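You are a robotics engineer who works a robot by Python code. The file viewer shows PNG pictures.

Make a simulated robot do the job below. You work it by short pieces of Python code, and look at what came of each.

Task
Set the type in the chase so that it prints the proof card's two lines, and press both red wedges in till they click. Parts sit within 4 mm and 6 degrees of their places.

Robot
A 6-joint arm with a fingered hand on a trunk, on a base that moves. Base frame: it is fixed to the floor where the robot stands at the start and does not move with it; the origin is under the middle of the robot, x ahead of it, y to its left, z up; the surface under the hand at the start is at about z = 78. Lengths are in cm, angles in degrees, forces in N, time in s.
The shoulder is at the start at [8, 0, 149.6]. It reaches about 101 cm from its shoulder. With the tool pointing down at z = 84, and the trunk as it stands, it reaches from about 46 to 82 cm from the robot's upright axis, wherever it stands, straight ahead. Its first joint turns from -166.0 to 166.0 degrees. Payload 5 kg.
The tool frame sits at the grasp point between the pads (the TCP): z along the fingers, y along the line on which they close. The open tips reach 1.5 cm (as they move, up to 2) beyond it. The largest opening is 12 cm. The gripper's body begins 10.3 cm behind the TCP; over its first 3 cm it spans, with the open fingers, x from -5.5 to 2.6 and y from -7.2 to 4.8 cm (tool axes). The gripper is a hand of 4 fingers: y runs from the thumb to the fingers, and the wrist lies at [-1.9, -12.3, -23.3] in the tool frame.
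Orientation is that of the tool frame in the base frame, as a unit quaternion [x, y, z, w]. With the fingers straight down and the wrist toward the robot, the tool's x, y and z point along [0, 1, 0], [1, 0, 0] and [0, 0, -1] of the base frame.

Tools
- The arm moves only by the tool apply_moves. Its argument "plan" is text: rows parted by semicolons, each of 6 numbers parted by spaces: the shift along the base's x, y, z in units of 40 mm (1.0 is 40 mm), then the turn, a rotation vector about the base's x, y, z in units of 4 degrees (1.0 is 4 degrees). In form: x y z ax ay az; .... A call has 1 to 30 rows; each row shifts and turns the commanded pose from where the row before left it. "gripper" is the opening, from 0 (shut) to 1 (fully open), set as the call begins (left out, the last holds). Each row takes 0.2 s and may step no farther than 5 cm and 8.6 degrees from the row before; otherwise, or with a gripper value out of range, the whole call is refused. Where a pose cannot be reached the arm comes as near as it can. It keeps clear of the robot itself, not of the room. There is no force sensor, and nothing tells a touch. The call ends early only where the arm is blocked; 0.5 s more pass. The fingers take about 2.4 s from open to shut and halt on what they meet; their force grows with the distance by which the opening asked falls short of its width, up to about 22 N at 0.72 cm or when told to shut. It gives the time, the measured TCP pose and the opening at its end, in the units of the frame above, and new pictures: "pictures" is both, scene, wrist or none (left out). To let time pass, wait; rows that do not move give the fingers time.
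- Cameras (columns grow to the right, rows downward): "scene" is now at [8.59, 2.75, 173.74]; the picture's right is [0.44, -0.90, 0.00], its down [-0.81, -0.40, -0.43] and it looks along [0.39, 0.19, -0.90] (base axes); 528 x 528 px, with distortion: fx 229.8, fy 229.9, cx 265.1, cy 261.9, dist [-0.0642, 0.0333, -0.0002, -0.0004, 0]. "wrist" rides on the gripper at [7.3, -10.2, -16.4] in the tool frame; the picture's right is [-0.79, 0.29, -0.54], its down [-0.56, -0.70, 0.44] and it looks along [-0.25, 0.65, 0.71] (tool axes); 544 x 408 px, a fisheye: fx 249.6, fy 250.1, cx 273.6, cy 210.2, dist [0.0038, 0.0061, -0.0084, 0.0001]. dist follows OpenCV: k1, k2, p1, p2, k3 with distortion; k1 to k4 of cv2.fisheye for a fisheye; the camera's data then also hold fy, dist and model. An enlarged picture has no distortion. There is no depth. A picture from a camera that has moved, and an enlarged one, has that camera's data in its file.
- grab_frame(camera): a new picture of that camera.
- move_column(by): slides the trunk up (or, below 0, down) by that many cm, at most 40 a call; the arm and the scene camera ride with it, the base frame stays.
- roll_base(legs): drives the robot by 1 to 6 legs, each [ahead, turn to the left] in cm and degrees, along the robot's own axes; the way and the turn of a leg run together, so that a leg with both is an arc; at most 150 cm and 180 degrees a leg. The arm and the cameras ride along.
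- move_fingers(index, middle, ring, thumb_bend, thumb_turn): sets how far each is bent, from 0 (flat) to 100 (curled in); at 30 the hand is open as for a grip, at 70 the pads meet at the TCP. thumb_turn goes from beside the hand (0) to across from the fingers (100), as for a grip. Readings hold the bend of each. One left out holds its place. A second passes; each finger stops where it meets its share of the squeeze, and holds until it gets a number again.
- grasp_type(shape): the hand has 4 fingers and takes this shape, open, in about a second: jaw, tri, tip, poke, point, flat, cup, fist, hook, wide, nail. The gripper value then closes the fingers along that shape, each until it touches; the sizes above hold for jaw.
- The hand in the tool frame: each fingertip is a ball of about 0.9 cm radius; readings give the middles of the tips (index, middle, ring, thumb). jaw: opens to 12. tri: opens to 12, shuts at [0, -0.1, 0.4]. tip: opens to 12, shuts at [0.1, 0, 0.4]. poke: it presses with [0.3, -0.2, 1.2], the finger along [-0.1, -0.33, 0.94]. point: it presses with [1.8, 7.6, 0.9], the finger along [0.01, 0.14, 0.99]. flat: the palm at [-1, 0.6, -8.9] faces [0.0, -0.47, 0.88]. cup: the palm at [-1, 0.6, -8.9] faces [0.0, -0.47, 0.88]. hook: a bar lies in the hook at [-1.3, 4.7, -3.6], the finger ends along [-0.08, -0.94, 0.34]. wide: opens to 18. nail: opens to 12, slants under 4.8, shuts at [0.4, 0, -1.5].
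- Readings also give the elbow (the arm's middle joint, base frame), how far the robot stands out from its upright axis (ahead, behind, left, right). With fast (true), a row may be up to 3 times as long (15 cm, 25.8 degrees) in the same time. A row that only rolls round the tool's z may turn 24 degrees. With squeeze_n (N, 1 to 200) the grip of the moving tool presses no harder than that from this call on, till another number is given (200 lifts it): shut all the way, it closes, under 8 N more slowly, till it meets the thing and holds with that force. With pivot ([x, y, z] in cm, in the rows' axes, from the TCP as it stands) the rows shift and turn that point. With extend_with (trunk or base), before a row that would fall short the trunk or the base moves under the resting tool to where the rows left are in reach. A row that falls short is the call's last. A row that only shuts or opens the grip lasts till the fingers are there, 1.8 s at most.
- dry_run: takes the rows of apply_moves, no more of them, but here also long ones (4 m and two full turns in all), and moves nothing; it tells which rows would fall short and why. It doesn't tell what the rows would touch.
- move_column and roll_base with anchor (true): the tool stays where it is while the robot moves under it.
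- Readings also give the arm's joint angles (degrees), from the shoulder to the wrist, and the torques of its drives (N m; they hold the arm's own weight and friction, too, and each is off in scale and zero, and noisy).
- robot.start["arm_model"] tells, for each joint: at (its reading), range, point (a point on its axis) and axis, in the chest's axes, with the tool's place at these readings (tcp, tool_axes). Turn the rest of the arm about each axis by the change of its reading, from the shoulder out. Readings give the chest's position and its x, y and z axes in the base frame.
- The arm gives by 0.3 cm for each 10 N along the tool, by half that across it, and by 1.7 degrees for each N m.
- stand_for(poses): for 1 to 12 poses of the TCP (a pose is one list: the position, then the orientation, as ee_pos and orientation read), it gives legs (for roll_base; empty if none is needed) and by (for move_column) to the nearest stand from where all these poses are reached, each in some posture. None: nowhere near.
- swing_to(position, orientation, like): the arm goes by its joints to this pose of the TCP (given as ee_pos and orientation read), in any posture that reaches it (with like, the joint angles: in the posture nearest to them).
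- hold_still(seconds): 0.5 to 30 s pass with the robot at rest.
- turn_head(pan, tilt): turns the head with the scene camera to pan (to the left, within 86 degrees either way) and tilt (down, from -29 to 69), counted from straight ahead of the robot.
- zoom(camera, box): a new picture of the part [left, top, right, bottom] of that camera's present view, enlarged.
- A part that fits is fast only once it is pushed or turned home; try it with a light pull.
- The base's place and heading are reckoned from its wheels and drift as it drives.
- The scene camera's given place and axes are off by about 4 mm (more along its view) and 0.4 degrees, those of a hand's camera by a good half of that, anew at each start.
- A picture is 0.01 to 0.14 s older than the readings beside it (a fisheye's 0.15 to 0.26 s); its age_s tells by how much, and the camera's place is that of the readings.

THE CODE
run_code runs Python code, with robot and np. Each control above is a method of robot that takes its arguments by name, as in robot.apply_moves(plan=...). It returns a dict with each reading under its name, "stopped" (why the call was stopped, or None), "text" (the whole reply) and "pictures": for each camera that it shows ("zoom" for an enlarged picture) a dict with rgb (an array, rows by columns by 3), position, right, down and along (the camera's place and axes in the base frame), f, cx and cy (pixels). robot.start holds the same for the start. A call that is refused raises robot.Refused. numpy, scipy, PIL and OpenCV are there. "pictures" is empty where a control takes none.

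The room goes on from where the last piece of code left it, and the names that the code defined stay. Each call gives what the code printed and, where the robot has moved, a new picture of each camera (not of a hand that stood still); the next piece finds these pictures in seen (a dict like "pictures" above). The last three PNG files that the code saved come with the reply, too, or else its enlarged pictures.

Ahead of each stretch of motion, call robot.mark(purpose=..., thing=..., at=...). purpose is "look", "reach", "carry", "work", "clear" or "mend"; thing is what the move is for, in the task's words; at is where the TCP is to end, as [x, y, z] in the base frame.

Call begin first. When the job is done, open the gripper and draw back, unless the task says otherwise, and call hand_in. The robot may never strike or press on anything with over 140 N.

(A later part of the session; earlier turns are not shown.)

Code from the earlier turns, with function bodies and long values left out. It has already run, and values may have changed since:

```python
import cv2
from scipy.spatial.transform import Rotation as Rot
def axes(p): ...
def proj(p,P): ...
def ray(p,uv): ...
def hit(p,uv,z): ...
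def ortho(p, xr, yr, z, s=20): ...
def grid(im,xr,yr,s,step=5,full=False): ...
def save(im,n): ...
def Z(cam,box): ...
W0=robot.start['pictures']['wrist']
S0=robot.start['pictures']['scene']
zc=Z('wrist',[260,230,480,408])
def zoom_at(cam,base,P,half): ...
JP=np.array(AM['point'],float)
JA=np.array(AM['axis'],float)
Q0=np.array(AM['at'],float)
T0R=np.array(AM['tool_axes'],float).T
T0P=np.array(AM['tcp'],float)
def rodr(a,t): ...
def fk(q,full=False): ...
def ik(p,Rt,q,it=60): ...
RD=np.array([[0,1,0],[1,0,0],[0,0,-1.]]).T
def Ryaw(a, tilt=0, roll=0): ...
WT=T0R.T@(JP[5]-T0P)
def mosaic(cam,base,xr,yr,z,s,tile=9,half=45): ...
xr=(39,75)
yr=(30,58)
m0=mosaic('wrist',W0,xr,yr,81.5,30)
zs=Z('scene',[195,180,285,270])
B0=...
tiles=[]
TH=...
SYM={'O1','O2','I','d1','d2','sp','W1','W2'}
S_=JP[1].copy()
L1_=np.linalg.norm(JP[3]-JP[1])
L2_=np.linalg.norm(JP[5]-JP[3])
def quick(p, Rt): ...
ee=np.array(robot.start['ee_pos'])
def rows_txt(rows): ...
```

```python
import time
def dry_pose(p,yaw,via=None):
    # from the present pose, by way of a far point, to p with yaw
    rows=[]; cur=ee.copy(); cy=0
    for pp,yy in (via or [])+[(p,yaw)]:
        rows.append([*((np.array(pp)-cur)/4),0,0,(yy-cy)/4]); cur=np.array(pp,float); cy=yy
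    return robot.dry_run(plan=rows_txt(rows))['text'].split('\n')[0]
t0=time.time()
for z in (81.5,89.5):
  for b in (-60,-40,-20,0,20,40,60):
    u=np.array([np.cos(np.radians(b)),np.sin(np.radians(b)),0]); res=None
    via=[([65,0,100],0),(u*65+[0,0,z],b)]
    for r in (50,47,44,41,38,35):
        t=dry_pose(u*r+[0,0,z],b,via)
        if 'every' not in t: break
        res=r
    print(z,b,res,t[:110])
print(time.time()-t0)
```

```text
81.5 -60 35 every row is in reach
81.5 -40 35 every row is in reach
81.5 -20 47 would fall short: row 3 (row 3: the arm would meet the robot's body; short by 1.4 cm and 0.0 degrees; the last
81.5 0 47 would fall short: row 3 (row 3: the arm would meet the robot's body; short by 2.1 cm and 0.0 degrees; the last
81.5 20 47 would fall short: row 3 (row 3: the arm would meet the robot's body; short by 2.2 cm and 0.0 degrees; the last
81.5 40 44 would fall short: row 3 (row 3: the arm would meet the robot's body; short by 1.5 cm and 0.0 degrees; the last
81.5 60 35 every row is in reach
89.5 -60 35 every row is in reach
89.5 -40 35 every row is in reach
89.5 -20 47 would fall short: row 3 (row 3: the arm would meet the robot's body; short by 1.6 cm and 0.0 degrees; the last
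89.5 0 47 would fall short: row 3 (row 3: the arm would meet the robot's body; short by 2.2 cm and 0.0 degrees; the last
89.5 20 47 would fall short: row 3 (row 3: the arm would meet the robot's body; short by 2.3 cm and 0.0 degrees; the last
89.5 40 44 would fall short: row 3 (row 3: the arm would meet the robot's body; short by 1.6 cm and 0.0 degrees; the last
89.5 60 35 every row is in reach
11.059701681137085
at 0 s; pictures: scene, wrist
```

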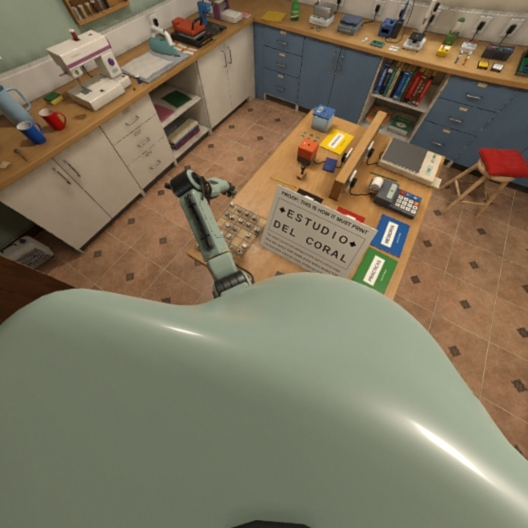

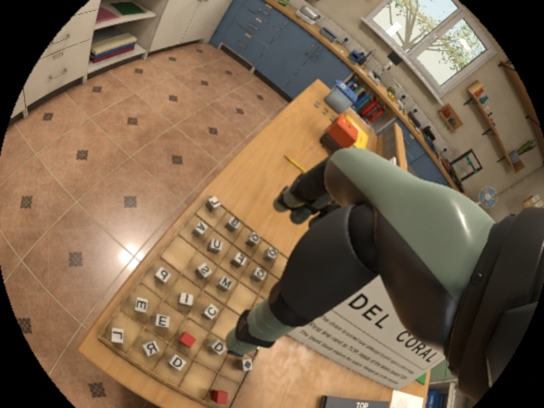

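```python
def Rax(a,t): return rodr(a,np.radians(t))
# zero-configuration axes
qz=np.zeros(7); Pz,Rz_,ptsz,axz=fk(qz,True)
print(np.round(ptsz,2),np.round(axz,3),np.round(Pz,2),np.round(Rz_,3))
OFF2=Q0[1]-quick(T0P,T0R)[1]; OFF4=Q0[3]-quick(T0P,T0R)[2]
def aik(p,Rt):
    """vectorised: p (N,3) chest frame, Rt (N,3,3) -> q (N,6), reach margin"""
    w=p+Rt@WT-S_; d=np.linalg.norm(w,axis=1); dd=np.minimum(d,L1_+L2_-1e-3)
    q1=-np.arctan2(w[:,1],w[:,0]); q4=np.pi-np.arccos(np.clip((L1_**2+L2_**2-dd*dd)/(2*L1_*L2_),-1,1))+np.radians(OFF4)
    q2=np.arctan2(np.hypot(w[:,0],w[:,1]),-w[:,2])-np.arccos(np.clip((L1_**2+dd*dd-L2_**2)/(2*L1_*dd),-1,1))+np.radians(OFF2)
    R3=(Rot.from_rotvec(np.outer(q1,axz[0]))*Rot.from_rotvec(np.outer(q2,axz[1]))*Rot.from_rotvec(np.outer(q4,axz[2]))).as_matrix()
    M=np.transpose(R3,(0,2,1))@Rt@Rz_.T
    a=axz[3]; b=axz[4]; Bm=np.array([np.cross(b,a),b,a]).T  # x,y,z basis
    Mz=Bm.T@M@Bm
    q6=-np.arccos(np.clip(Mz[:,2,2],-1,1)); s=np.sin(q6)
    q5=np.arctan2(Mz[:,1,2]/s,Mz[:,0,2]/s); q7=np.arctan2(Mz[:,2,1]/s,-Mz[:,2,0]/s)*np.sign(axz[5]@a)
    return np.degrees(np.stack([q1,q2,q4,q5,q6,q7],1)),L1_+L2_-d
for q in (Q0,[0,10,0,60,20,-80,30],[30,40,0,30,-30,-100,-150]):
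    P,R=fk(np.array(q,float)); print(q,aik(P[None],R[None]))
```

```text
[[ 7.990e+00 -2.000e-02  1.051e+01]
 [ 7.990e+00 -2.000e-02  1.000e-02]
 [ 1.186e+01 -1.000e-02 -4.070e+01]
 [ 7.990e+00 -1.000e-02 -5.158e+01]
 [ 8.000e+00 -1.000e-02 -7.469e+01]
 [ 8.000e+00 -0.000e+00 -8.168e+01]] [[ 0.  0. -1.]
 [-0. -1. -0.]
 [-0. -1. -0.]
 [ 0.  0. -1.]
 [-0. -1. -0.]
 [ 0.  0. -1.]] [   3.8     1.94 -100.69] [[ 0.     0.799 -0.602]
 [ 1.    -0.     0.   ]
 [ 0.    -0.602 -0.799]]
[-52.18  28.42   0.    82.43 -28.42 -86.53  47.69] (array([[-52.17714119,  28.42      ,  82.43      , -28.42122564,
        -86.52945598,  47.68743436]]), array([13.65339044]))
[0, 10, 0, 60, 20, -80, 30] (array([[-9.51259946e-03,  9.99481104e+00,  5.99918815e+01,
         2.00008456e+01, -7.99846968e+01,  3.00038033e+01]]), array([6.4584853]))
[30, 40, 0, 30, -30, -100, -150] (array([[  29.9849541 ,   40.01979048,   29.91774947,  -29.98658093,
         -99.95804869, -149.95616608]]), array([0.91729552]))
at 0 s; pictures: none, as the robot has not moved
```

```python
for z,r,b in ((81.5,46.1,0),(89.5,46.2,0),(99,44,0),(81.5,46.2,20),(81.5,45.4,-20),(81.5,42.5,40),(81.5,35,-40),(81.5,35,60)):
    p=np.array([r*np.cos(np.radians(b)),r*np.sin(np.radians(b)),z-149.53]); q,_=aik(p[None],Ryaw(b)[None]); qq=np.insert(q[0],2,0)
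    print(z,r,b,np.round(q[0],1),'elbow',np.round(fk(qq,True)[2][2],1),'wrist',np.round(fk(qq,True)[2][4],1))
xr=(30,55);yr=(-12,20)
save(grid(ortho(zc,xr,yr,80,30),xr,yr,30),'a.png')
```

```text
81.5 46.1 0 [  4.3 -16.7 105.4   3.3 -51.8  -5.4] elbow [  0.    0.6 -40.1] wrist [ 33.8  -1.9 -44.7]
89.5 46.2 0 [  4.3 -16.8 118.9   2.8 -65.2  -4.6] elbow [ -0.    0.6 -40.1] wrist [ 33.9  -1.9 -36.7]
99 44 0 [  4.7 -16.6 135.2   2.8 -81.7  -4.1] elbow [  0.1   0.6 -40.1] wrist [ 31.7  -1.9 -27.2]
81.5 46.2 20 [-21.7 -16.  104.8  -1.3 -51.9   2.2] elbow [  1.   -2.8 -40.2] wrist [ 32.5   9.8 -44.7]
81.5 45.4 -20 [ 30.3 -16.6 105.3   7.8 -52.4 -13.1] elbow [  1.2   4.  -40.1] wrist [ 30.4 -13.1 -44.7]
81.5 42.5 40 [-47.6 -18.9 107.   -5.8 -51.5   9.7] elbow [  1.6  -7.1 -39.8] wrist [ 24.4  17.9 -44.7]
81.5 35 -40 [ 63.1 -27.7 112.5  17.6 -51.5 -30. ] elbow [  1.   13.8 -37.8] wrist [ 16.1 -16.1 -44.7]
81.5 35 60 [-74.9 -25.8 111.5 -11.6 -50.2  19.5] elbow [  4.3 -13.8 -38.3] wrist [ 13.   18.7 -44.7]
at 0 s; pictures: a.png
```

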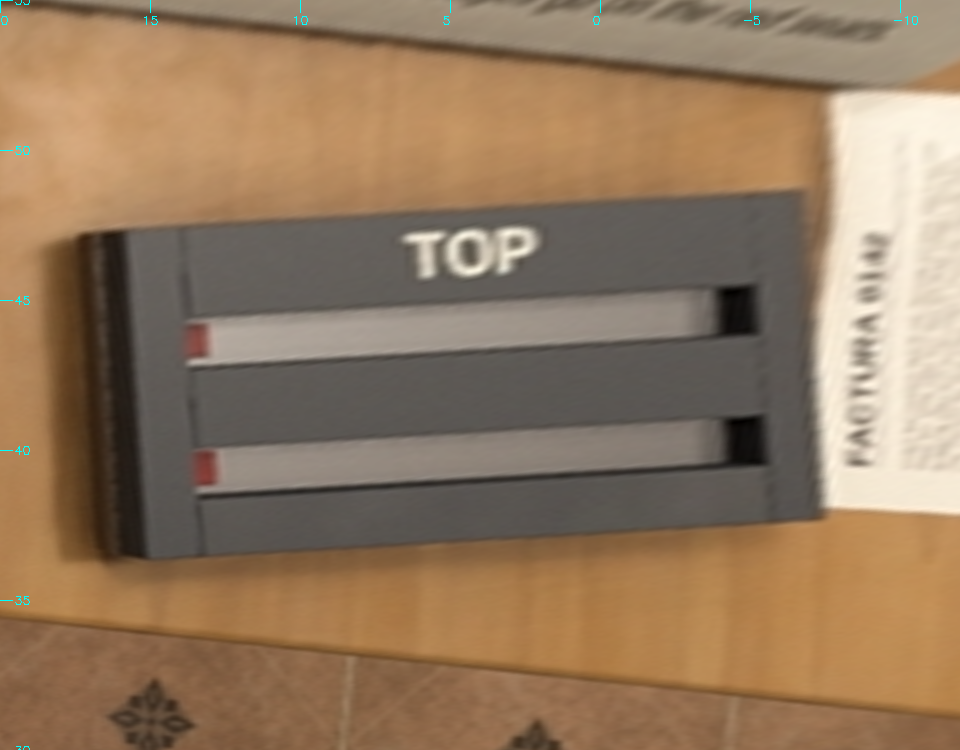

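```python
ROW1=['d1','E1','S','T','U','D1','I','O1','d2','W1']; ROW2=['D2','E2','L1','sp','C','O2','R','A','L2','W2']
PSI=3.3
def slot0(row,k):
    o=np.array([44.7,-5.2]) if row==0 else np.array([40.3,-5.5]); u=np.array([-np.sin(np.radians(PSI)),np.cos(np.radians(PSI))])
    return o+u*(0.93+1.86*k)
def Ryaws(a): return Rot.from_euler('z',np.asarray(a,float).reshape(-1,1),degrees=True).as_matrix()@RD
def margin(P,yaw,st,parts=False):
    bx,by,hd,cz=st; Rb=Rot.from_euler('z',-hd,degrees=True).as_matrix()
    p=(np.asarray(P,float)-[bx,by,cz])@Rb.T; q,dm=aik(p,Ryaws(np.asarray(yaw)-hd))
    ex=8+np.cos(np.radians(q[:,0]))*40.9*np.sin(np.radians(q[:,1]-OFF2))
    ey=np.abs(np.sin(np.radians(q[:,0]))*40.9*np.sin(np.radians(q[:,1]-OFF2)))
    ms=np.stack([115-np.abs(q[:,4]),172-np.abs(q[:,5]),dm*4,(ex-0.5)*3,164-np.abs(q[:,3]),np.abs(q[:,4])-12],1)
    return (ms,q) if parts else ms.min(1)
names=ROW1+ROW2
PK=np.array([[*B0[n],81.5] for n in names]); PL=np.array([[*slot0(i//10,i%10),81.3] for i in range(20)]); THS=np.array([TH[n] for n in names])
ISSYM=np.array([n in SYM for n in names])
def score(st,detail=False):
    up=np.array([0,0,5.])
    P=np.vstack([PK,PK,PL,PL]); Y=np.r_[THS,THS+180,np.full(20,PSI),np.full(20,PSI+180)]
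    m=np.minimum(margin(P,Y,st),margin(P+up,Y,st)).reshape(4,20)
    a=np.minimum(m[0],m[2]); b=np.minimum(m[1],m[3]); c=np.minimum(m[1],m[2])
    best=np.where(ISSYM,np.maximum(a,c),np.maximum(a,b))
    if detail: return m,best
    return best.min()
res=[]
for bx in range(-16,3,3):
  for by in range(0,46,4):
    for hd in (-60,-30,0,30,60):
      for cz in (140,143,146,149.5,153):
        res.append((score((bx,by,hd,cz)),bx,by,hd,cz))
res.sort(reverse=True)
for r in res[:25]: print(np.round(r,1))
```

```text
[ -1.1   2.   44.  -30.  149.5]
[ -2.6  -1.   44.  -30.  146. ]
[ -2.7  -1.   36.   30.  146. ]
[ -3.7  -1.   40.   30.  143. ]
[ -3.7  -1.   40.    0.  146. ]
[ -4.5   2.   40.  -30.  149.5]
[ -4.5  -4.   44.  -30.  143. ]
[ -4.5  -4.   36.   30.  143. ]
[ -5.  -1.  44.   0. 143.]
[ -5.1   2.   44.  -30.  146. ]
[ -5.2  -1.   40.    0.  149.5]
[ -5.6   2.   32.   30.  149.5]
[ -5.7   2.   44.  -60.  146. ]
[ -5.8  -4.   40.    0.  143. ]
[ -5.9  -1.   32.   60.  143. ]
[ -6.1  -4.   40.   30.  140. ]
[ -6.2   2.   32.   60.  146. ]
[ -6.5  -1.   44.    0.  146. ]
[ -6.6   2.   36.    0.  149.5]
[ -6.6  -4.   44.    0.  140. ]
[ -6.6  -1.   40.  -30.  146. ]
[ -6.7  -1.   32.   30.  146. ]
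[ -7.1   2.   40.   30.  146. ]
[ -7.1  -4.   40.    0.  146. ]
[ -7.1  -7.   40.    0.  140. ]
at 0 s; pictures: none, as the robot has not moved
```

```python
robot.mark(purpose='reach',thing='type blocks (fingertip pinch shape)',at=[54.6,46.2,100.7])
r=robot.grasp_type(shape='tip'); print(r['text'])
```

```text
time_s: 0.9
ee_pos: [54.63, 46.21, 100.75]
orientation: [0.707, 0.707, 0.0, 0.0]
grip_width: 11.59
shape: tip
bend: [32.0, 90.0, 94.0, 30.0, 97.0]
fingertips: [[0.0, 6.42, 0.5], [-1.16, -0.44, -5.06], [-3.3, -0.76, -6.34], [-0.07, -6.97, 0.26]]
joint angles: [-52.2, 28.4, 0.0, 82.4, -28.4, -86.6, 47.7]
joint torques: [-0.8, 23.09, 3.81, 11.77, -1.25, 1.2, 0.2]
elbow: [21.91, 18.13, 115.52]
trunk travel left (down, up): [-77.5, 6.5]
robot x, y, heading: [-0.02, -0.04, -0.1]
stands out: [62.2, 29.6, 55.2, 33.8]
chest position: [0.0, 0.08, 149.53]
chest axes: [[1.0, 0.0, 0.0], [0.0, 1.0, -0.0001], [0.0, 0.0001, 1.0]]
head pan, tilt: [26.0, 64.4]
at 1 s; pictures: scene, wrist
```

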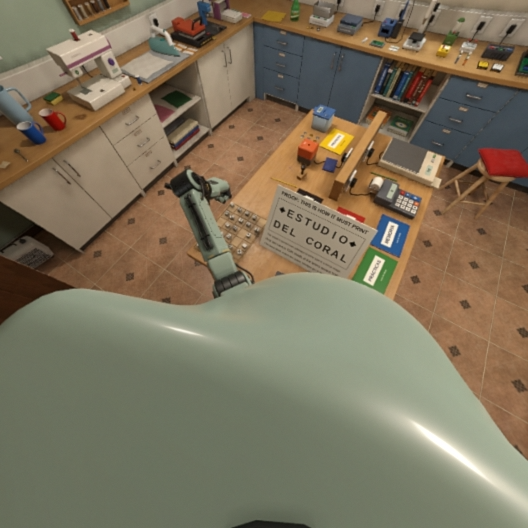

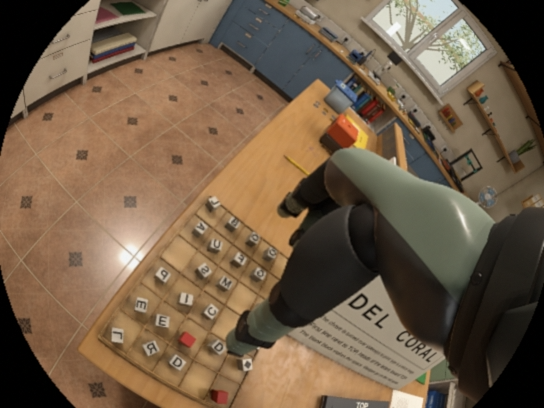

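```python
TILTS=np.array([0,-10,10,-20,20,-28,28.])
def margin2(P,yaw,tilt,st,parts=False):
    bx,by,hd,cz=st; Rb=Rot.from_euler('z',-hd,degrees=True).as_matrix()
    P=np.asarray(P,float).reshape(-1,3)
    Rt=Ryaws(np.asarray(yaw)-hd)@Rot.from_euler('y',np.asarray(tilt,float).reshape(-1,1),degrees=True).as_matrix()
    p=(P-[bx,by,cz])@Rb.T; q,dm=aik(p,Rt)
    ex=8+np.cos(np.radians(q[:,0]))*40.9*np.sin(np.radians(q[:,1]-OFF2))
    ms=np.stack([115-np.abs(q[:,4]),172-np.abs(q[:,5]),dm*4,(ex+3.2)*3,164-np.abs(q[:,3]),np.abs(q[:,4])-12],1)
    return (ms,q) if parts else ms.min(1)
for z,r,b in ((81.5,46.1,0),(81.5,42.5,40)):
    print(margin2([r*np.cos(np.radians(b)),r*np.sin(np.radians(b)),z],[b],[0],(0,0,0,149.53),True))
def score2(st,tilts=TILTS,detail=False):
    up=np.array([0,0,5.]); nt=len(tilts)
    P=np.tile(np.vstack([PK,PK,PL,PL]),(nt,1)); Y=np.tile(np.r_[THS,THS+180,np.full(20,PSI),np.full(20,PSI+180)],nt); T=np.repeat(tilts,80)
    m=margin2(np.vstack([P,P+up]),np.r_[Y,Y],np.r_[T,T],st).reshape(2,nt,4,20).min(0)
    a=np.minimum(m[:,0],m[:,2]); b=np.minimum(m[:,1],m[:,3]); c=np.where(ISSYM,np.minimum(m[:,1],m[:,2]),-999)
    o=np.stack([a,c,b],0)
    if detail: return m,o
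    return o.max((0,1)).min()
print(margin2([46.1,0,81.5],[0],[0],(0,0,0,149.53),True))
```

```text
(array([[ 63.18842167, 166.5524914 ,  93.63069852,   9.65710917,
        160.74027552,  39.81157833]]), array([[  4.27478376, -16.72354885, 105.40775975,   3.25972448,
        -51.81157833,  -5.4475086 ]]))
(array([[ 63.48761504, 162.32448414,  96.71832089,  14.30268753,
        158.18281933,  39.51238496]]), array([[-47.56912768, -18.91884259, 107.03460632,  -5.81718067,
        -51.51238496,   9.67551586]]))
(array([[ 63.18842167, 166.5524914 ,  93.63069852,   9.65710917,
        160.74027552,  39.81157833]]), array([[  4.27478376, -16.72354885, 105.40775975,   3.25972448,
        -51.81157833,  -5.4475086 ]]))
at 1 s; pictures: none, as the robot has not moved
```

```python
def margin2(P,yaw,tilt,st,parts=False):
    bx,by,hd,cz=st; Rb=Rot.from_euler('z',-hd,degrees=True).as_matrix()
    P=np.asarray(P,float).reshape(-1,3)
    Rt=Ryaws(np.asarray(yaw)-hd)@Rot.from_euler('y',np.asarray(tilt,float).reshape(-1,1),degrees=True).as_matrix()
    p=(P-[bx,by,cz])@Rb.T; q,dm=aik(p,Rt)
    ex=8+np.cos(np.radians(q[:,0]))*40.9*np.sin(np.radians(q[:,1]-OFF2))
    ms=np.stack([115-np.abs(q[:,4]),172-np.abs(q[:,5]),dm*4,(ex-1.0)*4,164-np.abs(q[:,3]),np.abs(q[:,4])-12],1)
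    return (ms,q) if parts else ms.min(1)
res=[]
t0=time.time()
for bx in range(-13,3,3):
  for by in range(0,41,5):
    for hd in (-60,-30,0,30,60):
      for cz in (140,143,146,149.5):
        res.append((score2((bx,by,hd,cz)),bx,by,hd,cz))
res.sort(reverse=True)
for r in res[:15]: print(np.round(r,1))
for by in range(0,41,5): print(np.round([r for r in res if r[2]==by][0],1))
print(time.time()-t0)
```

```text
[  6.9  -1.   40.   30.  146. ]
[  5.6  -4.   40.   30.  143. ]
[  5.1  -4.   35.   30.  146. ]
[  4.4   2.   30.   60.  149.5]
[  4.1  -1.   40.   30.  143. ]
[  3.8   2.   35.   60.  146. ]
[  3.5   2.   40.   30.  149.5]
[  3.3  -7.   40.   30.  140. ]
[  3.2  -1.   40.  -30.  149.5]
[  3.2   2.   40.   30.  143. ]
[  3.1  -7.   40.    0.  143. ]
[  3.1  -7.   35.   30.  143. ]
[  3.   2.  40.  30. 146.]
[  2.5  -1.   30.   60.  146. ]
[  2.3  -4.   40.  -30.  146. ]
[-17.7   2.    0.   60.  149.5]
[-16.4  -1.    5.   60.  149.5]
[-11.1   2.   10.   30.  140. ]
[ -8.9   2.   15.   30.  140. ]
[ -3.9   2.   20.   60.  146. ]
[ -0.7   2.   25.   60.  149.5]
[  4.4   2.   30.   60.  149.5]
[  5.1  -4.   35.   30.  146. ]
[  6.9  -1.   40.   30.  146. ]
10.147310018539429
at 1 s; pictures: none, as the robot has not moved
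```

```python
CZ=[134,137,140,143,146,149.5,153,156]
def score3(bx,by,hd,tilts=TILTS,detail=False):
    M=np.array([score2((bx,by,hd,cz),tilts,True)[0] for cz in CZ]) # cz,nt,4,20
    m=M.max(0)
    a=np.minimum(m[:,0],m[:,2]); b=np.minimum(m[:,1],m[:,3]); c=np.where(ISSYM,np.minimum(m[:,1],m[:,2]),-999)
    o=np.stack([a,c,b],0)
    if detail: return M,o
    return o.max((0,1)).min()
res=[]
for bx in (-10,-7,-4,-1,2):
  for by in range(0,46,5):
    for hd in (-30,0,30,60):
        res.append((score3(bx,by,hd),bx,by,hd))
res.sort(reverse=True)
for by in range(0,46,5): print([np.round(r,1).tolist() for r in res if r[2]==by][:3])
for st in [(-4,35,30,146),(-1,40,30,146),(-1,30,45,146)]:
    m,o=score2(st,detail=True); print(st)
    for i,n in enumerate(names):
        print('  ',n,'tilt0: pick %.0f/%.0f place %.0f/%.0f'%tuple(m[0,:,i]),' best',np.round(o[:,:,i].max(1)),TILTS[o[:,:,i].argmax(1)])
```

```text
[[-1.1, -4.0, 0.0, 60.0], [-1.3, -7.0, 0.0, 30.0], [-3.1, -4.0, 0.0, 0.0]]
[[-0.9, -7.0, 5.0, 30.0], [-1.6, -4.0, 5.0, 60.0], [-1.9, -7.0, 5.0, 0.0]]
[[0.7, 2.0, 10.0, 60.0], [-1.1, -7.0, 10.0, -30.0], [-1.2, -7.0, 10.0, 30.0]]
[[4.0, 2.0, 15.0, 60.0], [2.5, -1.0, 15.0, 60.0], [2.3, -1.0, 15.0, 30.0]]
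[[4.3, 2.0, 20.0, 30.0], [3.6, -1.0, 20.0, 30.0], [3.4, -4.0, 20.0, 30.0]]
[[5.6, -1.0, 25.0, 0.0], [4.3, 2.0, 25.0, 0.0], [4.1, -1.0, 25.0, 30.0]]
[[5.8, 2.0, 30.0, -30.0], [5.1, -1.0, 30.0, 0.0], [5.0, -1.0, 30.0, 60.0]]
[[6.8, 2.0, 35.0, 60.0], [6.6, 2.0, 35.0, -30.0], [5.5, -4.0, 35.0, 60.0]]
[[8.1, -1.0, 40.0, 30.0], [6.5, 2.0, 40.0, 30.0], [5.8, -4.0, 40.0, 30.0]]
[[12.2, 2.0, 45.0, 30.0], [9.3, -1.0, 45.0, 30.0], [7.1, -4.0, 45.0, 30.0]]
(-4, 35, 30, 146)
   d1 tilt0: pick 13/14 place 26/-16  best [30. 14. -3.] [-28.   0.  28.]
   E1 tilt0: pick 11/8 place 31/-12  best [  28. -999.   -0.] [-28.   0.  28.]
   S tilt0: pick 43/-18 place 34/-8  best [  35. -999.  -17.] [-10.   0. -10.]
   T tilt0: pick -29/45 place 34/-5  best [ -29. -999.    6.] [10.  0. 28.]
   U tilt0: pick 42/-37 place 35/-1  best [  36. -999.  -37.] [-10.   0.   0.]
   D1 tilt0: pick -10/28 place 35/-0  best [  -8. -999.    5.] [20.  0. 28.]
   I tilt0: pick 46/-6 place 35/-3  best [35. -4. -4.] [  0. -10. -10.]
   O1 tilt0: pick -11/-19 place 35/-5  best [14. 14. -5.] [ 28. -28. -10.]
   d2 tilt0: pick 24/-3 place 35/-6  best [30.  6. -4.] [ 10. -28.  20.]
   W1 tilt0: pick 24/-12 place 35/-8  best [31. -7. -7.] [-10.  28.  28.]
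   D2 tilt0: pick -16/11 place 26/-5  best [ -14. -999.    8.] [-28.   0.  28.]
   E2 tilt0: pick -12/31 place 27/-1  best [  -8. -999.   11.] [28.  0. 28.]
   L1 tilt0: pick 17/-60 place 28/2  best [  23. -999.  -46.] [ 10.   0. -28.]
   sp tilt0: pick 36/-7 place 29/-0  best [31. -5. -5.] [-20.  20.  20.]
   C tilt0: pick 3/19 place 30/-3  best [  14. -999.    2.] [28.  0. 20.]
   O2 tilt0: pick -0/-25 place 31/-5  best [20.  7. -4.] [ 20. -28. -20.]
   R tilt0: pick 33/-14 place 31/-7  best [  31. -999.   -6.] [ 0.  0. 28.]
   A tilt0: pick -11/1 place 31/-8  best [  11. -999.   -7.] [ 28.   0. -28.]
   L2 tilt0: pick 5/8 place 31/-10  best [  22. -999.   -2.] [-28.   0.  28.]
   W2 tilt0: pick 11/-1 place 31/-11  best [19. 13. -8.] [ 10. -28.  20.]
(-1, 40, 30, 146)
   d1 tilt0: pick 11/15 place 17/-19  best [25. 15. -4.] [-28.   0.  28.]
   E1 tilt0: pick 5/8 place 23/-15  best [  22. -999.    0.] [-28.   0.  28.]
   S tilt0: pick 43/-7 place 27/-10  best [  31. -999.  -10.] [-20.   0.   0.]
   T tilt0: pick -20/47 place 28/-6  best [ -19. -999.    7.] [10.  0. 28.]
   U tilt0: pick 45/-24 place 29/-2  best [  32. -999.  -24.] [-28.   0.   0.]
   D1 tilt0: pick -15/17 place 30/2  best [ -12. -999.    8.] [28.  0. 28.]
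   I tilt0: pick 34/-11 place 31/-0  best [31. -7. -7.] [-10.  28.  28.]
   O1 tilt0: pick 2/-12 place 31/-3  best [22. 20. -3.] [ 20. -28. -10.]
   d2 tilt0: pick 28/-7 place 32/-5  best [28.  1. -5.] [  0. -28. -20.]
   W1 tilt0: pick 12/-16 place 32/-6  best [ 27. -14. -14.] [-28.  28.  28.]
   D2 tilt0: pick -20/-1 place 18/-9  best [ -19. -999.    7.] [-28.   0.  28.]
   E2 tilt0: pick -17/19 place 20/-4  best [ -13. -999.   11.] [28.  0. 28.]
   L1 tilt0: pick 30/-48 place 21/0  best [  22. -999.  -36.] [-10.   0. -28.]
   sp tilt0: pick 29/-12 place 23/3  best [29. -7. -7.] [-28.  28.  28.]
   C tilt0: pick 3/14 place 24/1  best [  15. -999.    6.] [20.  0. 20.]
   O2 tilt0: pick 12/-19 place 26/-2  best [23. 11. -6.] [ 10. -28. -10.]
   R tilt0: pick 25/-15 place 27/-4  best [  25. -999.   -6.] [ 0.  0. 28.]
   A tilt0: pick 5/10 place 27/-6  best [  20. -999.   -5.] [20.  0. 10.]
   L2 tilt0: pick 0/9 place 28/-7  best [  16. -999.   -1.] [-28.   0.  20.]
   W2 tilt0: pick 15/-6 place 29/-9  best [15.  7. -9.] [  0. -28.   0.]
(-1, 30, 45, 146)
   d1 tilt0: pick 15/11 place 14/-5  best [26. 11.  7.] [-28.   0.  28.]
   E1 tilt0: pick 12/5 place 17/-1  best [  27. -999.    8.] [-28.   0.  28.]
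   S tilt0: pick 41/-13 place 19/1  best [  27. -999.   -7.] [-28.   0. -10.]
   T tilt0: pick -23/45 place 21/-2  best [ -23. -999.    4.] [ 0.  0. 28.]
   U tilt0: pick 43/-33 place 23/-4  best [  28. -999.  -33.] [-28.   0.   0.]
   D1 tilt0: pick -11/24 place 24/-6  best [  -7. -999.    1.] [28.  0. 28.]
   I tilt0: pick 40/-7 place 26/-8  best [28. -5. -5.] [-20.  10.  20.]
   O1 tilt0: pick -9/-12 place 27/-9  best [16. 20. -8.] [ 28. -28. -28.]
   d2 tilt0: pick 21/-4 place 28/-11  best [26.  7. -5.] [ 10. -28.  28.]
   W1 tilt0: pick 21/-13 place 28/-12  best [28. -9. -9.] [-10.  28.  28.]
   D2 tilt0: pick -16/9 place 11/1  best [ -13. -999.    5.] [-28.   0.  28.]
   E2 tilt0: pick -13/27 place 14/-1  best [  -9. -999.    7.] [28.  0. 28.]
   L1 tilt0: pick 19/-56 place 17/-3  best [  17. -999.  -40.] [  0.   0. -28.]
   sp tilt0: pick 29/-10 place 19/-5  best [28. -7. -7.] [-28.  28.  28.]
   C tilt0: pick 1/20 place 21/-7  best [  10. -999.    1.] [20.  0. 28.]
   O2 tilt0: pick 3/-17 place 23/-9  best [ 15.  14. -10.] [ 10. -28. -28.]
   R tilt0: pick 28/-15 place 25/-10  best [  25. -999.   -8.] [ 0.  0. 28.]
   A tilt0: pick -10/6 place 26/-12  best [  11. -999.   -9.] [28.  0. 10.]
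   L2 tilt0: pick 7/5 place 27/-13  best [  25. -999.   -5.] [-28.   0.  28.]
   W2 tilt0: pick 7/-0 place 28/-15  best [15. 16. -9.] [ 10. -28.  20.]
at 1 s; pictures: none, as the robot has not moved
```

```python
HS=np.array([[0,2.05,.45,.9],[.15,2.6,-.8,.95],[.3,3.2,-2,1.0],[.45,3.8,-3.4,1.05],[.6,4.4,-4.7,1.1],[.8,4,-7,1.2],[.9,3.5,-9.3,1.4],
 [0,-2.05,.4,.9],[0,-2.7,-1.1,1.0],[0,-3.3,-2.6,1.15],[0,-3.9,-4.3,1.25],[0,-4.5,-6,1.5],[0,-4.7,-8.5,1.7],[0,-4.8,-11,2.4],
 [-1.2,-.4,-5.1,.9],[-1.3,1.5,-3.8,1],[-1.4,3.8,-5,1.1],[-3.3,-.8,-6.3,.9],[-3.5,1.3,-5,1],[-3.7,3.6,-5.8,1.1],[-4.2,3,-9.5,1.6],
 [-3.3,2.4,-11.8,2.4],[.4,2.4,-11.8,2.4],[-3.3,-1.5,-12.3,2.4],[-3.3,-4.8,-13,2.4],[-1.95,-5,-14,4.2],[-1.95,-8.1,-17.7,4.8],[-1.95,-12.3,-23.3,6],[7.3,-10.2,-16.4,2.8],[4.5,-10,-18,2.5]])
C_BL=np.array([57.2,30,78.]); C_U=np.array([-.117,-.993,0]); C_V=np.array([15.6,-1.8,25.7]); C_H=np.linalg.norm(C_V); C_V=C_V/C_H; C_W=40.5
def card_clear(P,Rt):
    X=P[:,None,:]+np.einsum('nij,kj->nki',Rt,HS[:,:3]); d=X-C_BL
    u=np.clip(d@C_U,0,C_W); v=np.clip(d@C_V,0,C_H)
    return (np.linalg.norm(d-u[...,None]*C_U-v[...,None]*C_V,axis=2)-HS[:,3]).min(1)
def RT(yaw,tilt): return Ryaws(yaw)@Rot.from_euler('y',np.asarray(tilt,float).reshape(-1,1),degrees=True).as_matrix()
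wrap=lambda a:(np.asarray(a)+180)%360-180
OPT=[]
for i,n in enumerate(names):
    for off in (0,90,180,270):
        for fl in ((0,180) if n in SYM else (0,)):
            if off%180 and (i%10>=8): continue
            for t in TILTS: OPT.append((i,wrap(TH[n]+off+fl),wrap(PSI+off),t,off%180!=0))
OPT=np.array(OPT,float); oi=OPT[:,0].astype(int)
cc=np.minimum(card_clear(PK[oi],RT(OPT[:,1],OPT[:,3])),card_clear(PL[oi],RT(OPT[:,2],OPT[:,3])))
for n in ('T','d1','O2','O1','sp'):
    i=names.index(n); print(n)
    for y in np.unique(OPT[oi==i,1]): print('   ',y,np.round(card_clear(np.tile(PK[i],(7,1)),RT(np.full(7,y),TILTS)),1))
keep=cc>0.5; OPT=OPT[keep]; oi=oi[keep]; cc=cc[keep]
def score4(st,detail=False):
    up=np.array([0,0,5.]); n=len(OPT)
    m=margin2(np.vstack([PK[oi],PK[oi]+up,PL[oi],PL[oi]+up]),np.r_[OPT[:,1],OPT[:,1],OPT[:,2],OPT[:,2]],np.tile(OPT[:,3],4),st).reshape(4,n).min(0)
    cost=OPT[:,4]*1+np.abs(OPT[:,3])/28*.6+np.maximum(0,8-m)*.6+np.maximum(0,2-cc)*.5
    best=[np.where(oi==i)[0][cost[oi==i].argmin()] for i in range(20)]
    if detail:
        for b in best: print('  ',names[oi[b]],OPT[b,1:],'margin %.0f card %.1f'%(m[b],cc[b]))
    return cost[best].sum()
res=[]
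for bx in (-13,-10,-7,-4,-1,2):
  for by in range(0,41,5):
    for hd in (-30,0,30,60):
      for cz in (137,140,143,146,149.5):
        res.append((score4((bx,by,hd,cz)),bx,by,hd,cz))
res.sort()
for by in range(0,41,5): print([np.round(r,1).tolist() for r in res if r[2]==by][:3])
score4(res[0][1:],True)
```

```text
T
    -173.0 [ 0.3 -0.9  0.4 -3.4  2.5 -3.6  2.5]
    -83.0 [-0.9 -0.9 -0.7 -0.4 -0.9  0.1 -0.8]
    7.0 [-0.8  0.7 -1.9  1.8 -2.   2.5 -2.1]
    97.0 [-1.7 -1.1 -3.9 -0.9 -4.3 -0.5 -1.1]
d1
    -91.0 [2.4 1.9 2.6 1.3 2.8 0.8 2.8]
    -1.0 [ 1.7  2.8  0.6  3.9 -0.3  4.7 -1. ]
    89.0 [ 2.6  2.8  0.7  2.8 -2.4  2.9 -5.7]
    179.0 [-1.7 -2.7  0.2 -3.2  3.1 -4.1  4.7]
O2
    -173.0 [5.8 3.7 7.1 1.8 7.9 0.4 8.4]
    -83.0 [3.6 3.9 3.5 4.5 3.2 5.2 3.1]
    7.0 [ 3.1  5.2  0.8  7.4 -1.3  8.3 -2.6]
    97.0 [-4.7 -2.8 -2.9 -0.7 -1.7  0.1 -2.2]
O1
    -91.0 [8.3 8.4 8.2 8.7 8.1 9.1 8. ]
    -1.0 [ 7.5  9.6  5.1 11.7  2.8 12.6  1. ]
    89.0 [-3.2 -0.  -3.6  2.1  0.   3.2  0.5]
    179.0 [ 7.6  6.9  9.3  5.2 11.7  3.4 13. ]
sp
    -102.5 [6.1 6.2 6.1 6.2 6.  5.  6. ]
    -12.5 [5.2 5.1 5.2 5.1 5.  5.1 4.7]
    77.5 [6.2 6.1 5.8 6.1 4.  6.  1.4]
    167.5 [3.5 2.7 4.8 2.7 5.  2.4 5.1]
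[[39.6, 2.0, 0.0, 60.0, 143.0], [42.5, 2.0, 0.0, 60.0, 140.0], [43.0, -1.0, 0.0, 60.0, 143.0]]
[[32.1, 2.0, 5.0, 60.0, 146.0], [32.5, 2.0, 5.0, 60.0, 149.5], [34.6, -1.0, 5.0, 60.0, 146.0]]
[[26.3, 2.0, 10.0, 60.0, 149.5], [26.9, -1.0, 10.0, 60.0, 146.0], [27.8, 2.0, 10.0, 60.0, 146.0]]
[[21.1, 2.0, 15.0, 60.0, 149.5], [21.2, -1.0, 15.0, 60.0, 149.5], [22.7, -1.0, 15.0, 30.0, 149.5]]
[[17.4, 2.0, 20.0, 60.0, 149.5], [18.0, -1.0, 20.0, 30.0, 149.5], [18.6, -4.0, 20.0, 30.0, 149.5]]
[[14.8, 2.0, 25.0, 60.0, 149.5], [16.1, -1.0, 25.0, 30.0, 149.5], [16.3, -4.0, 25.0, 30.0, 149.5]]
[[11.5, 2.0, 30.0, 30.0, 149.5], [13.1, -1.0, 30.0, 30.0, 146.0], [14.2, 2.0, 30.0, 30.0, 146.0]]
[[11.0, 2.0, 35.0, 30.0, 146.0], [11.1, 2.0, 35.0, 0.0, 149.5], [11.8, -1.0, 35.0, 0.0, 149.5]]
[[9.2, 2.0, 40.0, -30.0, 149.5], [11.4, 2.0, 40.0, 0.0, 146.0], [11.6, 2.0, 40.0, 30.0, 143.0]]
   d1 [89.   3.3  0.   0. ] margin 16 card 2.6
   E1 [107.    3.3   0.    0. ] margin 15 card 6.4
   S [-23.    3.3   0.    0. ] margin 37 card 6.7
   T [   7.  -176.7  -10.     0. ] margin 0 card 0.7
   U [14.   3.3  0.   0. ] margin 37 card 7.3
   D1 [ 68.  -86.7   0.    1. ] margin 25 card 9.2
   I [15.   3.3  0.   0. ] margin 26 card 7.9
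   O1 [-91.    3.3  10.    0. ] margin 8 card 8.2
   d2 [-63.    3.3   0.    0. ] margin 25 card 8.3
   W1 [-9.6  3.3  0.   0. ] margin 12 card 8.8
   D2 [ 82.  -86.7   0.    1. ] margin 20 card 11.9
   E2 [  18.  -176.7   20.     0. ] margin 8 card 9.1
   L1 [-24.    3.3   0.    0. ] margin 23 card 10.6
   sp [-12.5   3.3   0.    0. ] margin 15 card 5.2
   C [-100.     3.3   20.     0. ] margin 12 card 11.0
   O2 [-83.    3.3   0.    0. ] margin 9 card 3.6
   R [53.   3.3  0.   0. ] margin 14 card 11.8
   A [-96.    3.3  20.    0. ] margin 11 card 11.8
   L2 [115.    3.3   0.    0. ] margin 11 card 12.4
   W2 [-78.5   3.3   0.    0. ] margin 11 card 12.7
at 1 s; pictures: none, as the robot has not moved
```

```python
W1_=robot.grab_frame(camera='wrist')['pictures']['wrist']
zb=Z('wrist',[20,220,400,408])
xr=(-20,70);yr=(-30,80)
save(grid(ortho(zb,xr,yr,20,9),xr,yr,9,10),'a.png')
save(zb['rgb'],'b.png')
xr=(-60,140);yr=(-20,200)
save(grid(ortho(S0,xr,yr,0,4),xr,yr,4,20),'c.png')
```

```text
at 1 s; pictures: a.png, b.png, c.png
```

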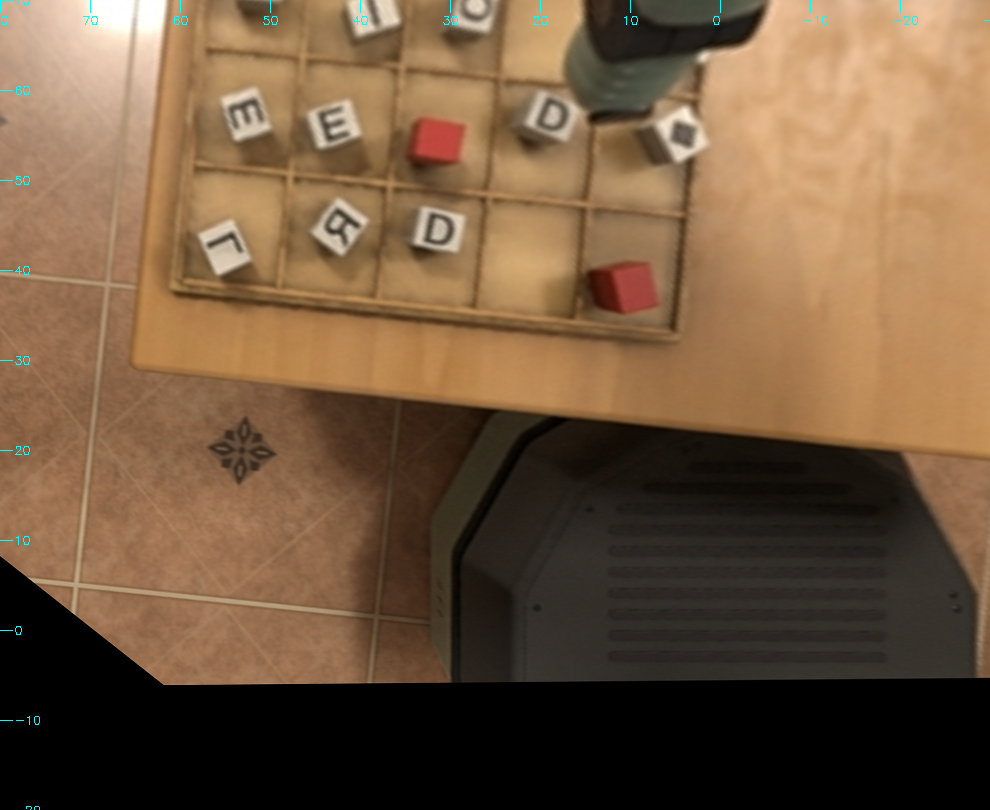

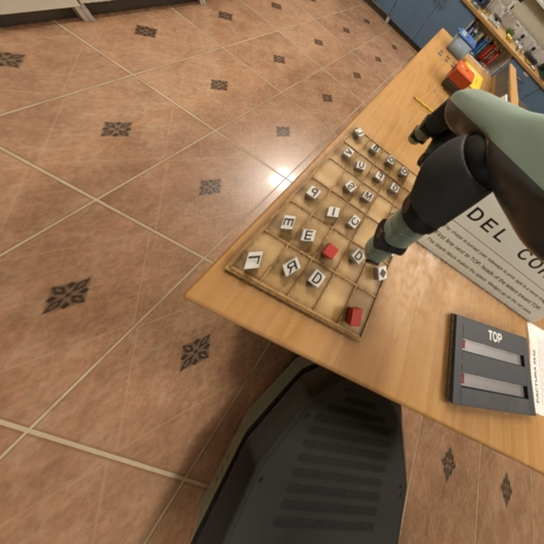

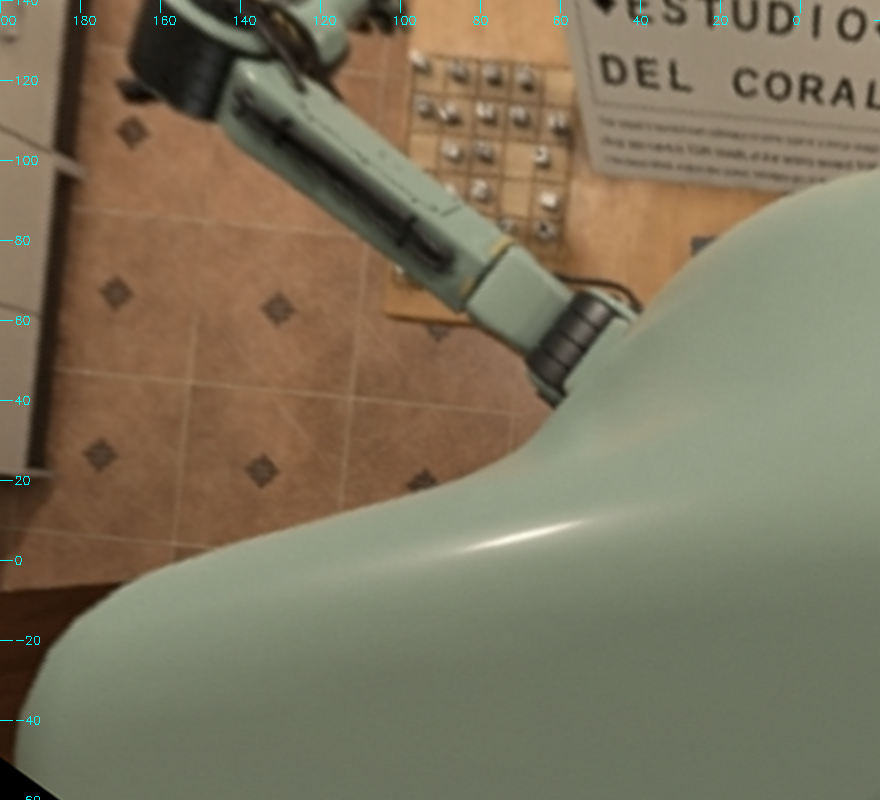

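```python
iT=names.index('T')
def Tmargin(bx,by,hd,tilt=-15):
    best=(-99,None)
    for cz in (140,143,146,149.5,152,155):
        P=np.array([[*slot0(0,k),z] for k in (3.2,4,5) for z in (81.3,86)])
        m=margin2(P,np.full(6,PSI-180),np.full(6,tilt),(bx,by,hd,cz)).reshape(3,2).min(1)
        if m.max()>best[0]: best=(round(m.max(),1),cz,int(m.argmax()))
    return best
oi_all=oi.copy(); OPT_all=OPT.copy(); cc_all=cc.copy()
def score5(st,detail=False):
    up=np.array([0,0,4.5]); n=len(OPT)
    m=margin2(np.vstack([PK[oi],PK[oi]+up,PL[oi],PL[oi]+up]),np.r_[OPT[:,1],OPT[:,1],OPT[:,2],OPT[:,2]],np.tile(OPT[:,3],4),st).reshape(4,n).min(0)
    cost=OPT[:,4]*.7+np.abs(OPT[:,3])/28*.8+np.maximum(0,10-m)*.5+np.maximum(0,2-cc)*.5
    best=[np.where(oi==i)[0][cost[oi==i].argmin()] for i in range(20) if i!=iT]
    if detail:
        for b in best: print('  ',names[oi[b]],OPT[b,1:],'margin %.0f card %.1f'%(m[b],cc[b]))
    return cost[best].sum()
res=[]
for bx in (-4,-2,0,2,4):
  for by in range(30,51,3):
    for hd in (-30,-15,0,15,30,45,60):
      s,cz=min((score5((bx,by,hd,cz)),cz) for cz in (143,146,149.5,152))
      res.append((s,bx,by,hd,cz,*Tmargin(bx,by,hd)))
res.sort()
for r in res[:25]: print(np.round(r,1))
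print()
for r in [r for r in res if r[5]>=4][:12]: print(np.round(r,1))
```

```text
[  3.4   2.   45.  -30.  149.5  -2.4 146.    1. ]
[  3.8   2.   36.   30.  149.5  -2.8 146.    1. ]
[  4.    4.   45.  -30.  152.   -1.2 149.5   2. ]
[  4.   -2.   42.    0.  146.   -3.6 140.    0. ]
[  4.   -2.   45.  -15.  146.   -4.2 143.    2. ]
[  4.    0.   42.  -30.  149.5  -2.7 146.    1. ]
[  4.1   2.   36.  -30.  146.   -0.5 152.    1. ]
[  4.1   2.   39.  -15.  149.5  -0.9 149.5   1. ]
[  4.1   2.   42.  -30.  149.5  -1.  149.5   2. ]
[  4.2  -2.   39.   15.  146.   -4.4 143.    1. ]
[  4.2   2.   39.   30.  149.5  -2.3 146.    2. ]
[  4.2  -2.   42.   15.  146.   -5.3 140.    1. ]
[  4.2   0.   42.    0.  149.5  -2.6 146.    2. ]
[  4.2   0.   45.  -30.  146.   -3.3 146.    2. ]
[  4.2   0.   45.  -15.  149.5  -3.3 143.    1. ]
[  4.2   0.   33.   30.  149.5  -2.4 146.    0. ]
[  4.3   0.   39.   30.  146.   -3.4 140.    0. ]
[  4.3   2.   42.  -15.  149.5  -1.5 146.    0. ]
[  4.3   2.   48.  -30.  146.   -2.8 143.    1. ]
[  4.3   0.   36.   30.  149.5  -2.7 146.    2. ]
[  4.3   0.   42.  -15.  149.5  -3.1 146.    1. ]
[  4.3   4.   42.  -30.  149.5  -1.  149.5   1. ]
[  4.3   0.   39.  -15.  149.5  -1.2 149.5   2. ]
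[  4.3  -2.   39.    0.  146.   -2.7 146.    2. ]
[  4.3   0.   39.    0.  146.   -2.9 146.    1. ]
at 1 s; pictures: none, as the robot has not moved
```

```python
res2=[]
for bx in (-6,-4,-2,0,2,4):
  for by in range(10,40,3):
    for hd in (-45,-30,-15,0,15,30,45,60,75):
      T=Tmargin(bx,by,hd,-13)
      if T[0]<3: continue
      s,cz=min((score5((bx,by,hd,cz)),cz) for cz in (140,143,146,149.5,152))
      res2.append((s,bx,by,hd,cz,*T))
res2.sort()
for r in res2[:12]: print(np.round(r,1))
score5(res2[0][1:5],True)
print(); score5((2,36,30,149.5),True)
print(); score5((0,42,0,148),True)
```

```text
Traceback (most recent call last):
  File "code22", line 11, in <module>
    score5(res2[0][1:5],True)
           ~~~~^^^
IndexError: list index out of range
at 1 s; pictures: none, as the robot has not moved
```

```python
for st in ((2,36,30,149.5),(0,42,0,148),(0,38,15,148),(0,36,30,148)):
    print(st,score5(st)); score5(st,True)
```

```text
(2, 36, 30, 149.5) 3.7915852649781256
   d1 [89.   3.3  0.   0. ] margin 15 card 2.6
   E1 [107.    3.3   0.    0. ] margin 12 card 6.4
   S [-23.    3.3   0.    0. ] margin 26 card 6.7
   U [14.   3.3  0.   0. ] margin 28 card 7.3
   D1 [ 68.  -86.7   0.    1. ] margin 22 card 9.2
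   I [15.   3.3  0.   0. ] margin 24 card 7.9
   O1 [-91.    3.3  10.    0. ] margin 11 card 8.2
   d2 [-63.    3.3   0.    0. ] margin 21 card 8.3
   W1 [ -9.6   3.3 -20.    0. ] margin 15 card 8.8
   D2 [ 82.  -86.7   0.    1. ] margin 17 card 11.9
   E2 [  18.  -176.7   10.     0. ] margin 10 card 9.2
   L1 [-24.    3.3   0.    0. ] margin 22 card 10.6
   sp [-12.5   3.3   0.    0. ] margin 17 card 5.2
   C [-100.     3.3   10.     0. ] margin 10 card 11.2
   O2 [-83.    3.3   0.    0. ] margin 11 card 3.6
   R [53.   3.3  0.   0. ] margin 13 card 11.8
   A [-96.    3.3  10.    0. ] margin 10 card 12.0
   L2 [115.    3.3 -10.    0. ] margin 14 card 12.4
   W2 [-78.5   3.3   0.    0. ] margin 12 card 12.7
(0, 42, 0, 148) 4.295940264256114
   d1 [89.   3.3  0.   0. ] margin 13 card 2.6
   E1 [107.    3.3 -10.    0. ] margin 15 card 6.4
   S [-23.    3.3   0.    0. ] margin 32 card 6.7
   U [14.   3.3  0.   0. ] margin 36 card 7.3
   D1 [ 68.  -86.7   0.    1. ] margin 19 card 9.2
   I [15.   3.3  0.   0. ] margin 27 card 7.9
   O1 [-91.    3.3  10.    0. ] margin 14 card 8.2
   d2 [-63.    3.3   0.    0. ] margin 24 card 8.3
   W1 [ -9.6   3.3 -20.    0. ] margin 16 card 8.8
   D2 [ 82.  -86.7   0.    1. ] margin 13 card 11.9
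   E2 [  18.  -176.7   20.     0. ] margin 13 card 9.1
   L1 [-24.    3.3   0.    0. ] margin 30 card 10.6
   sp [-12.5   3.3   0.    0. ] margin 20 card 5.2
   C [-100.     3.3   10.     0. ] margin 9 card 11.2
   O2 [-83.    3.3   0.    0. ] margin 13 card 3.6
   R [53.   3.3  0.   0. ] margin 15 card 11.8
   A [-96.    3.3  10.    0. ] margin 14 card 12.0
   L2 [115.    3.3 -10.    0. ] margin 10 card 12.4
   W2 [-78.5   3.3   0.    0. ] margin 14 card 12.7
(0, 38, 15, 148) 3.685714285714286
   d1 [89.   3.3  0.   0. ] margin 14 card 2.6
   E1 [107.    3.3   0.    0. ] margin 11 card 6.4
   S [-23.    3.3   0.    0. ] margin 36 card 6.7
   U [14.   3.3  0.   0. ] margin 36 card 7.3
   D1 [ 68.  -86.7   0.    1. ] margin 21 card 9.2
   I [15.   3.3  0.   0. ] margin 29 card 7.9
   O1 [-91.    3.3  10.    0. ] margin 11 card 8.2
   d2 [-63.    3.3   0.    0. ] margin 26 card 8.3
   W1 [ -9.6   3.3 -10.    0. ] margin 11 card 8.8
   D2 [ 82.  -86.7   0.    1. ] margin 15 card 11.9
   E2 [  18.  -176.7   20.     0. ] margin 11 card 9.1
   L1 [-24.    3.3   0.    0. ] margin 27 card 10.6
   sp [-12.5   3.3   0.    0. ] margin 20 card 5.2
   C [-100.     3.3   20.     0. ] margin 14 card 11.0
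   O2 [-83.    3.3   0.    0. ] margin 11 card 3.6
   R [53.   3.3  0.   0. ] margin 16 card 11.8
   A [-96.    3.3  10.    0. ] margin 11 card 12.0
   L2 [115.    3.3 -10.    0. ] margin 12 card 12.4
   W2 [-78.5   3.3   0.    0. ] margin 14 card 12.7
(0, 36, 30, 148) 4.542857142857143
   d1 [89.   3.3  0.   0. ] margin 15 card 2.6
   E1 [107.    3.3   0.    0. ] margin 11 card 6.4
   S [-23.    3.3   0.    0. ] margin 28 card 6.7
   U [14.   3.3  0.   0. ] margin 30 card 7.3
   D1 [ 68.  -86.7   0.    1. ] margin 21 card 9.2
   I [15.   3.3  0.   0. ] margin 31 card 7.9
   O1 [-91.    3.3  20.    0. ] margin 17 card 8.1
   d2 [-63.    3.3   0.    0. ] margin 28 card 8.3
   W1 [ -9.6   3.3 -10.    0. ] margin 15 card 8.8
   D2 [ 82.  -86.7   0.    1. ] margin 15 card 11.9
   E2 [  18.  -176.7   20.     0. ] margin 11 card 9.1
   L1 [-24.    3.3   0.    0. ] margin 24 card 10.6
   sp [-12.5   3.3   0.    0. ] margin 24 card 5.2
   C [-100.     3.3   20.     0. ] margin 15 card 11.0
   O2 [-83.    3.3  10.    0. ] margin 20 card 3.5
   R [53.   3.3  0.   0. ] margin 20 card 11.8
   A [-96.    3.3  20.    0. ] margin 15 card 11.8
   L2 [115.    3.3 -10.    0. ] margin 12 card 12.4
   W2 [-78.5   3.3   0.    0. ] margin 14 card 12.7
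at 1 s; pictures: none, as the robot has not moved
```

```python
robot.mark(purpose='reach',thing='a stand from which the type case and the chase are both in reach',at=[54.6,46.2,100.7])
r=robot.roll_base(legs=[[0,88]],anchor=True); print(r['text'])
S1=r['pictures']['scene']
xr=(-100,100);yr=(0,200)
save(grid(ortho(S1,xr,yr,75,4),xr,yr,4,20),'c.png')
```

```text
time_s: 13.8
ee_pos: [53.53, 47.36, 100.74]
orientation: [0.7, 0.714, 0.001, -0.002]
grip_width: 11.59
shape: tip
bend: [32.0, 93.0, 95.0, 30.0, 97.0]
fingertips: [[0.0, 6.42, 0.5], [-1.16, -0.38, -5.55], [-3.3, -0.77, -6.49], [-0.07, -6.97, 0.26]]
joint angles: [47.3, 27.6, 0.0, 83.8, -23.3, -82.1, 38.1]
joint torques: [-0.83, 22.02, 3.74, 12.44, -1.14, 1.36, 0.18]
elbow: [16.47, 22.87, 115.18]
trunk travel left (down, up): [-77.5, 6.5]
robot x, y, heading: [0.15, 0.29, 89.3]
stands out: [56.6, 29.6, 33.8, 60.5]
chest position: [0.02, 0.05, 149.53]
chest axes: [[0.0114, 0.9999, 0.0001], [-0.9999, 0.0114, 0.0001], [0.0001, -0.0001, 1.0]]
head pan, tilt: [26.0, 64.4]
at 14 s; pictures: scene, wrist, c.png
```

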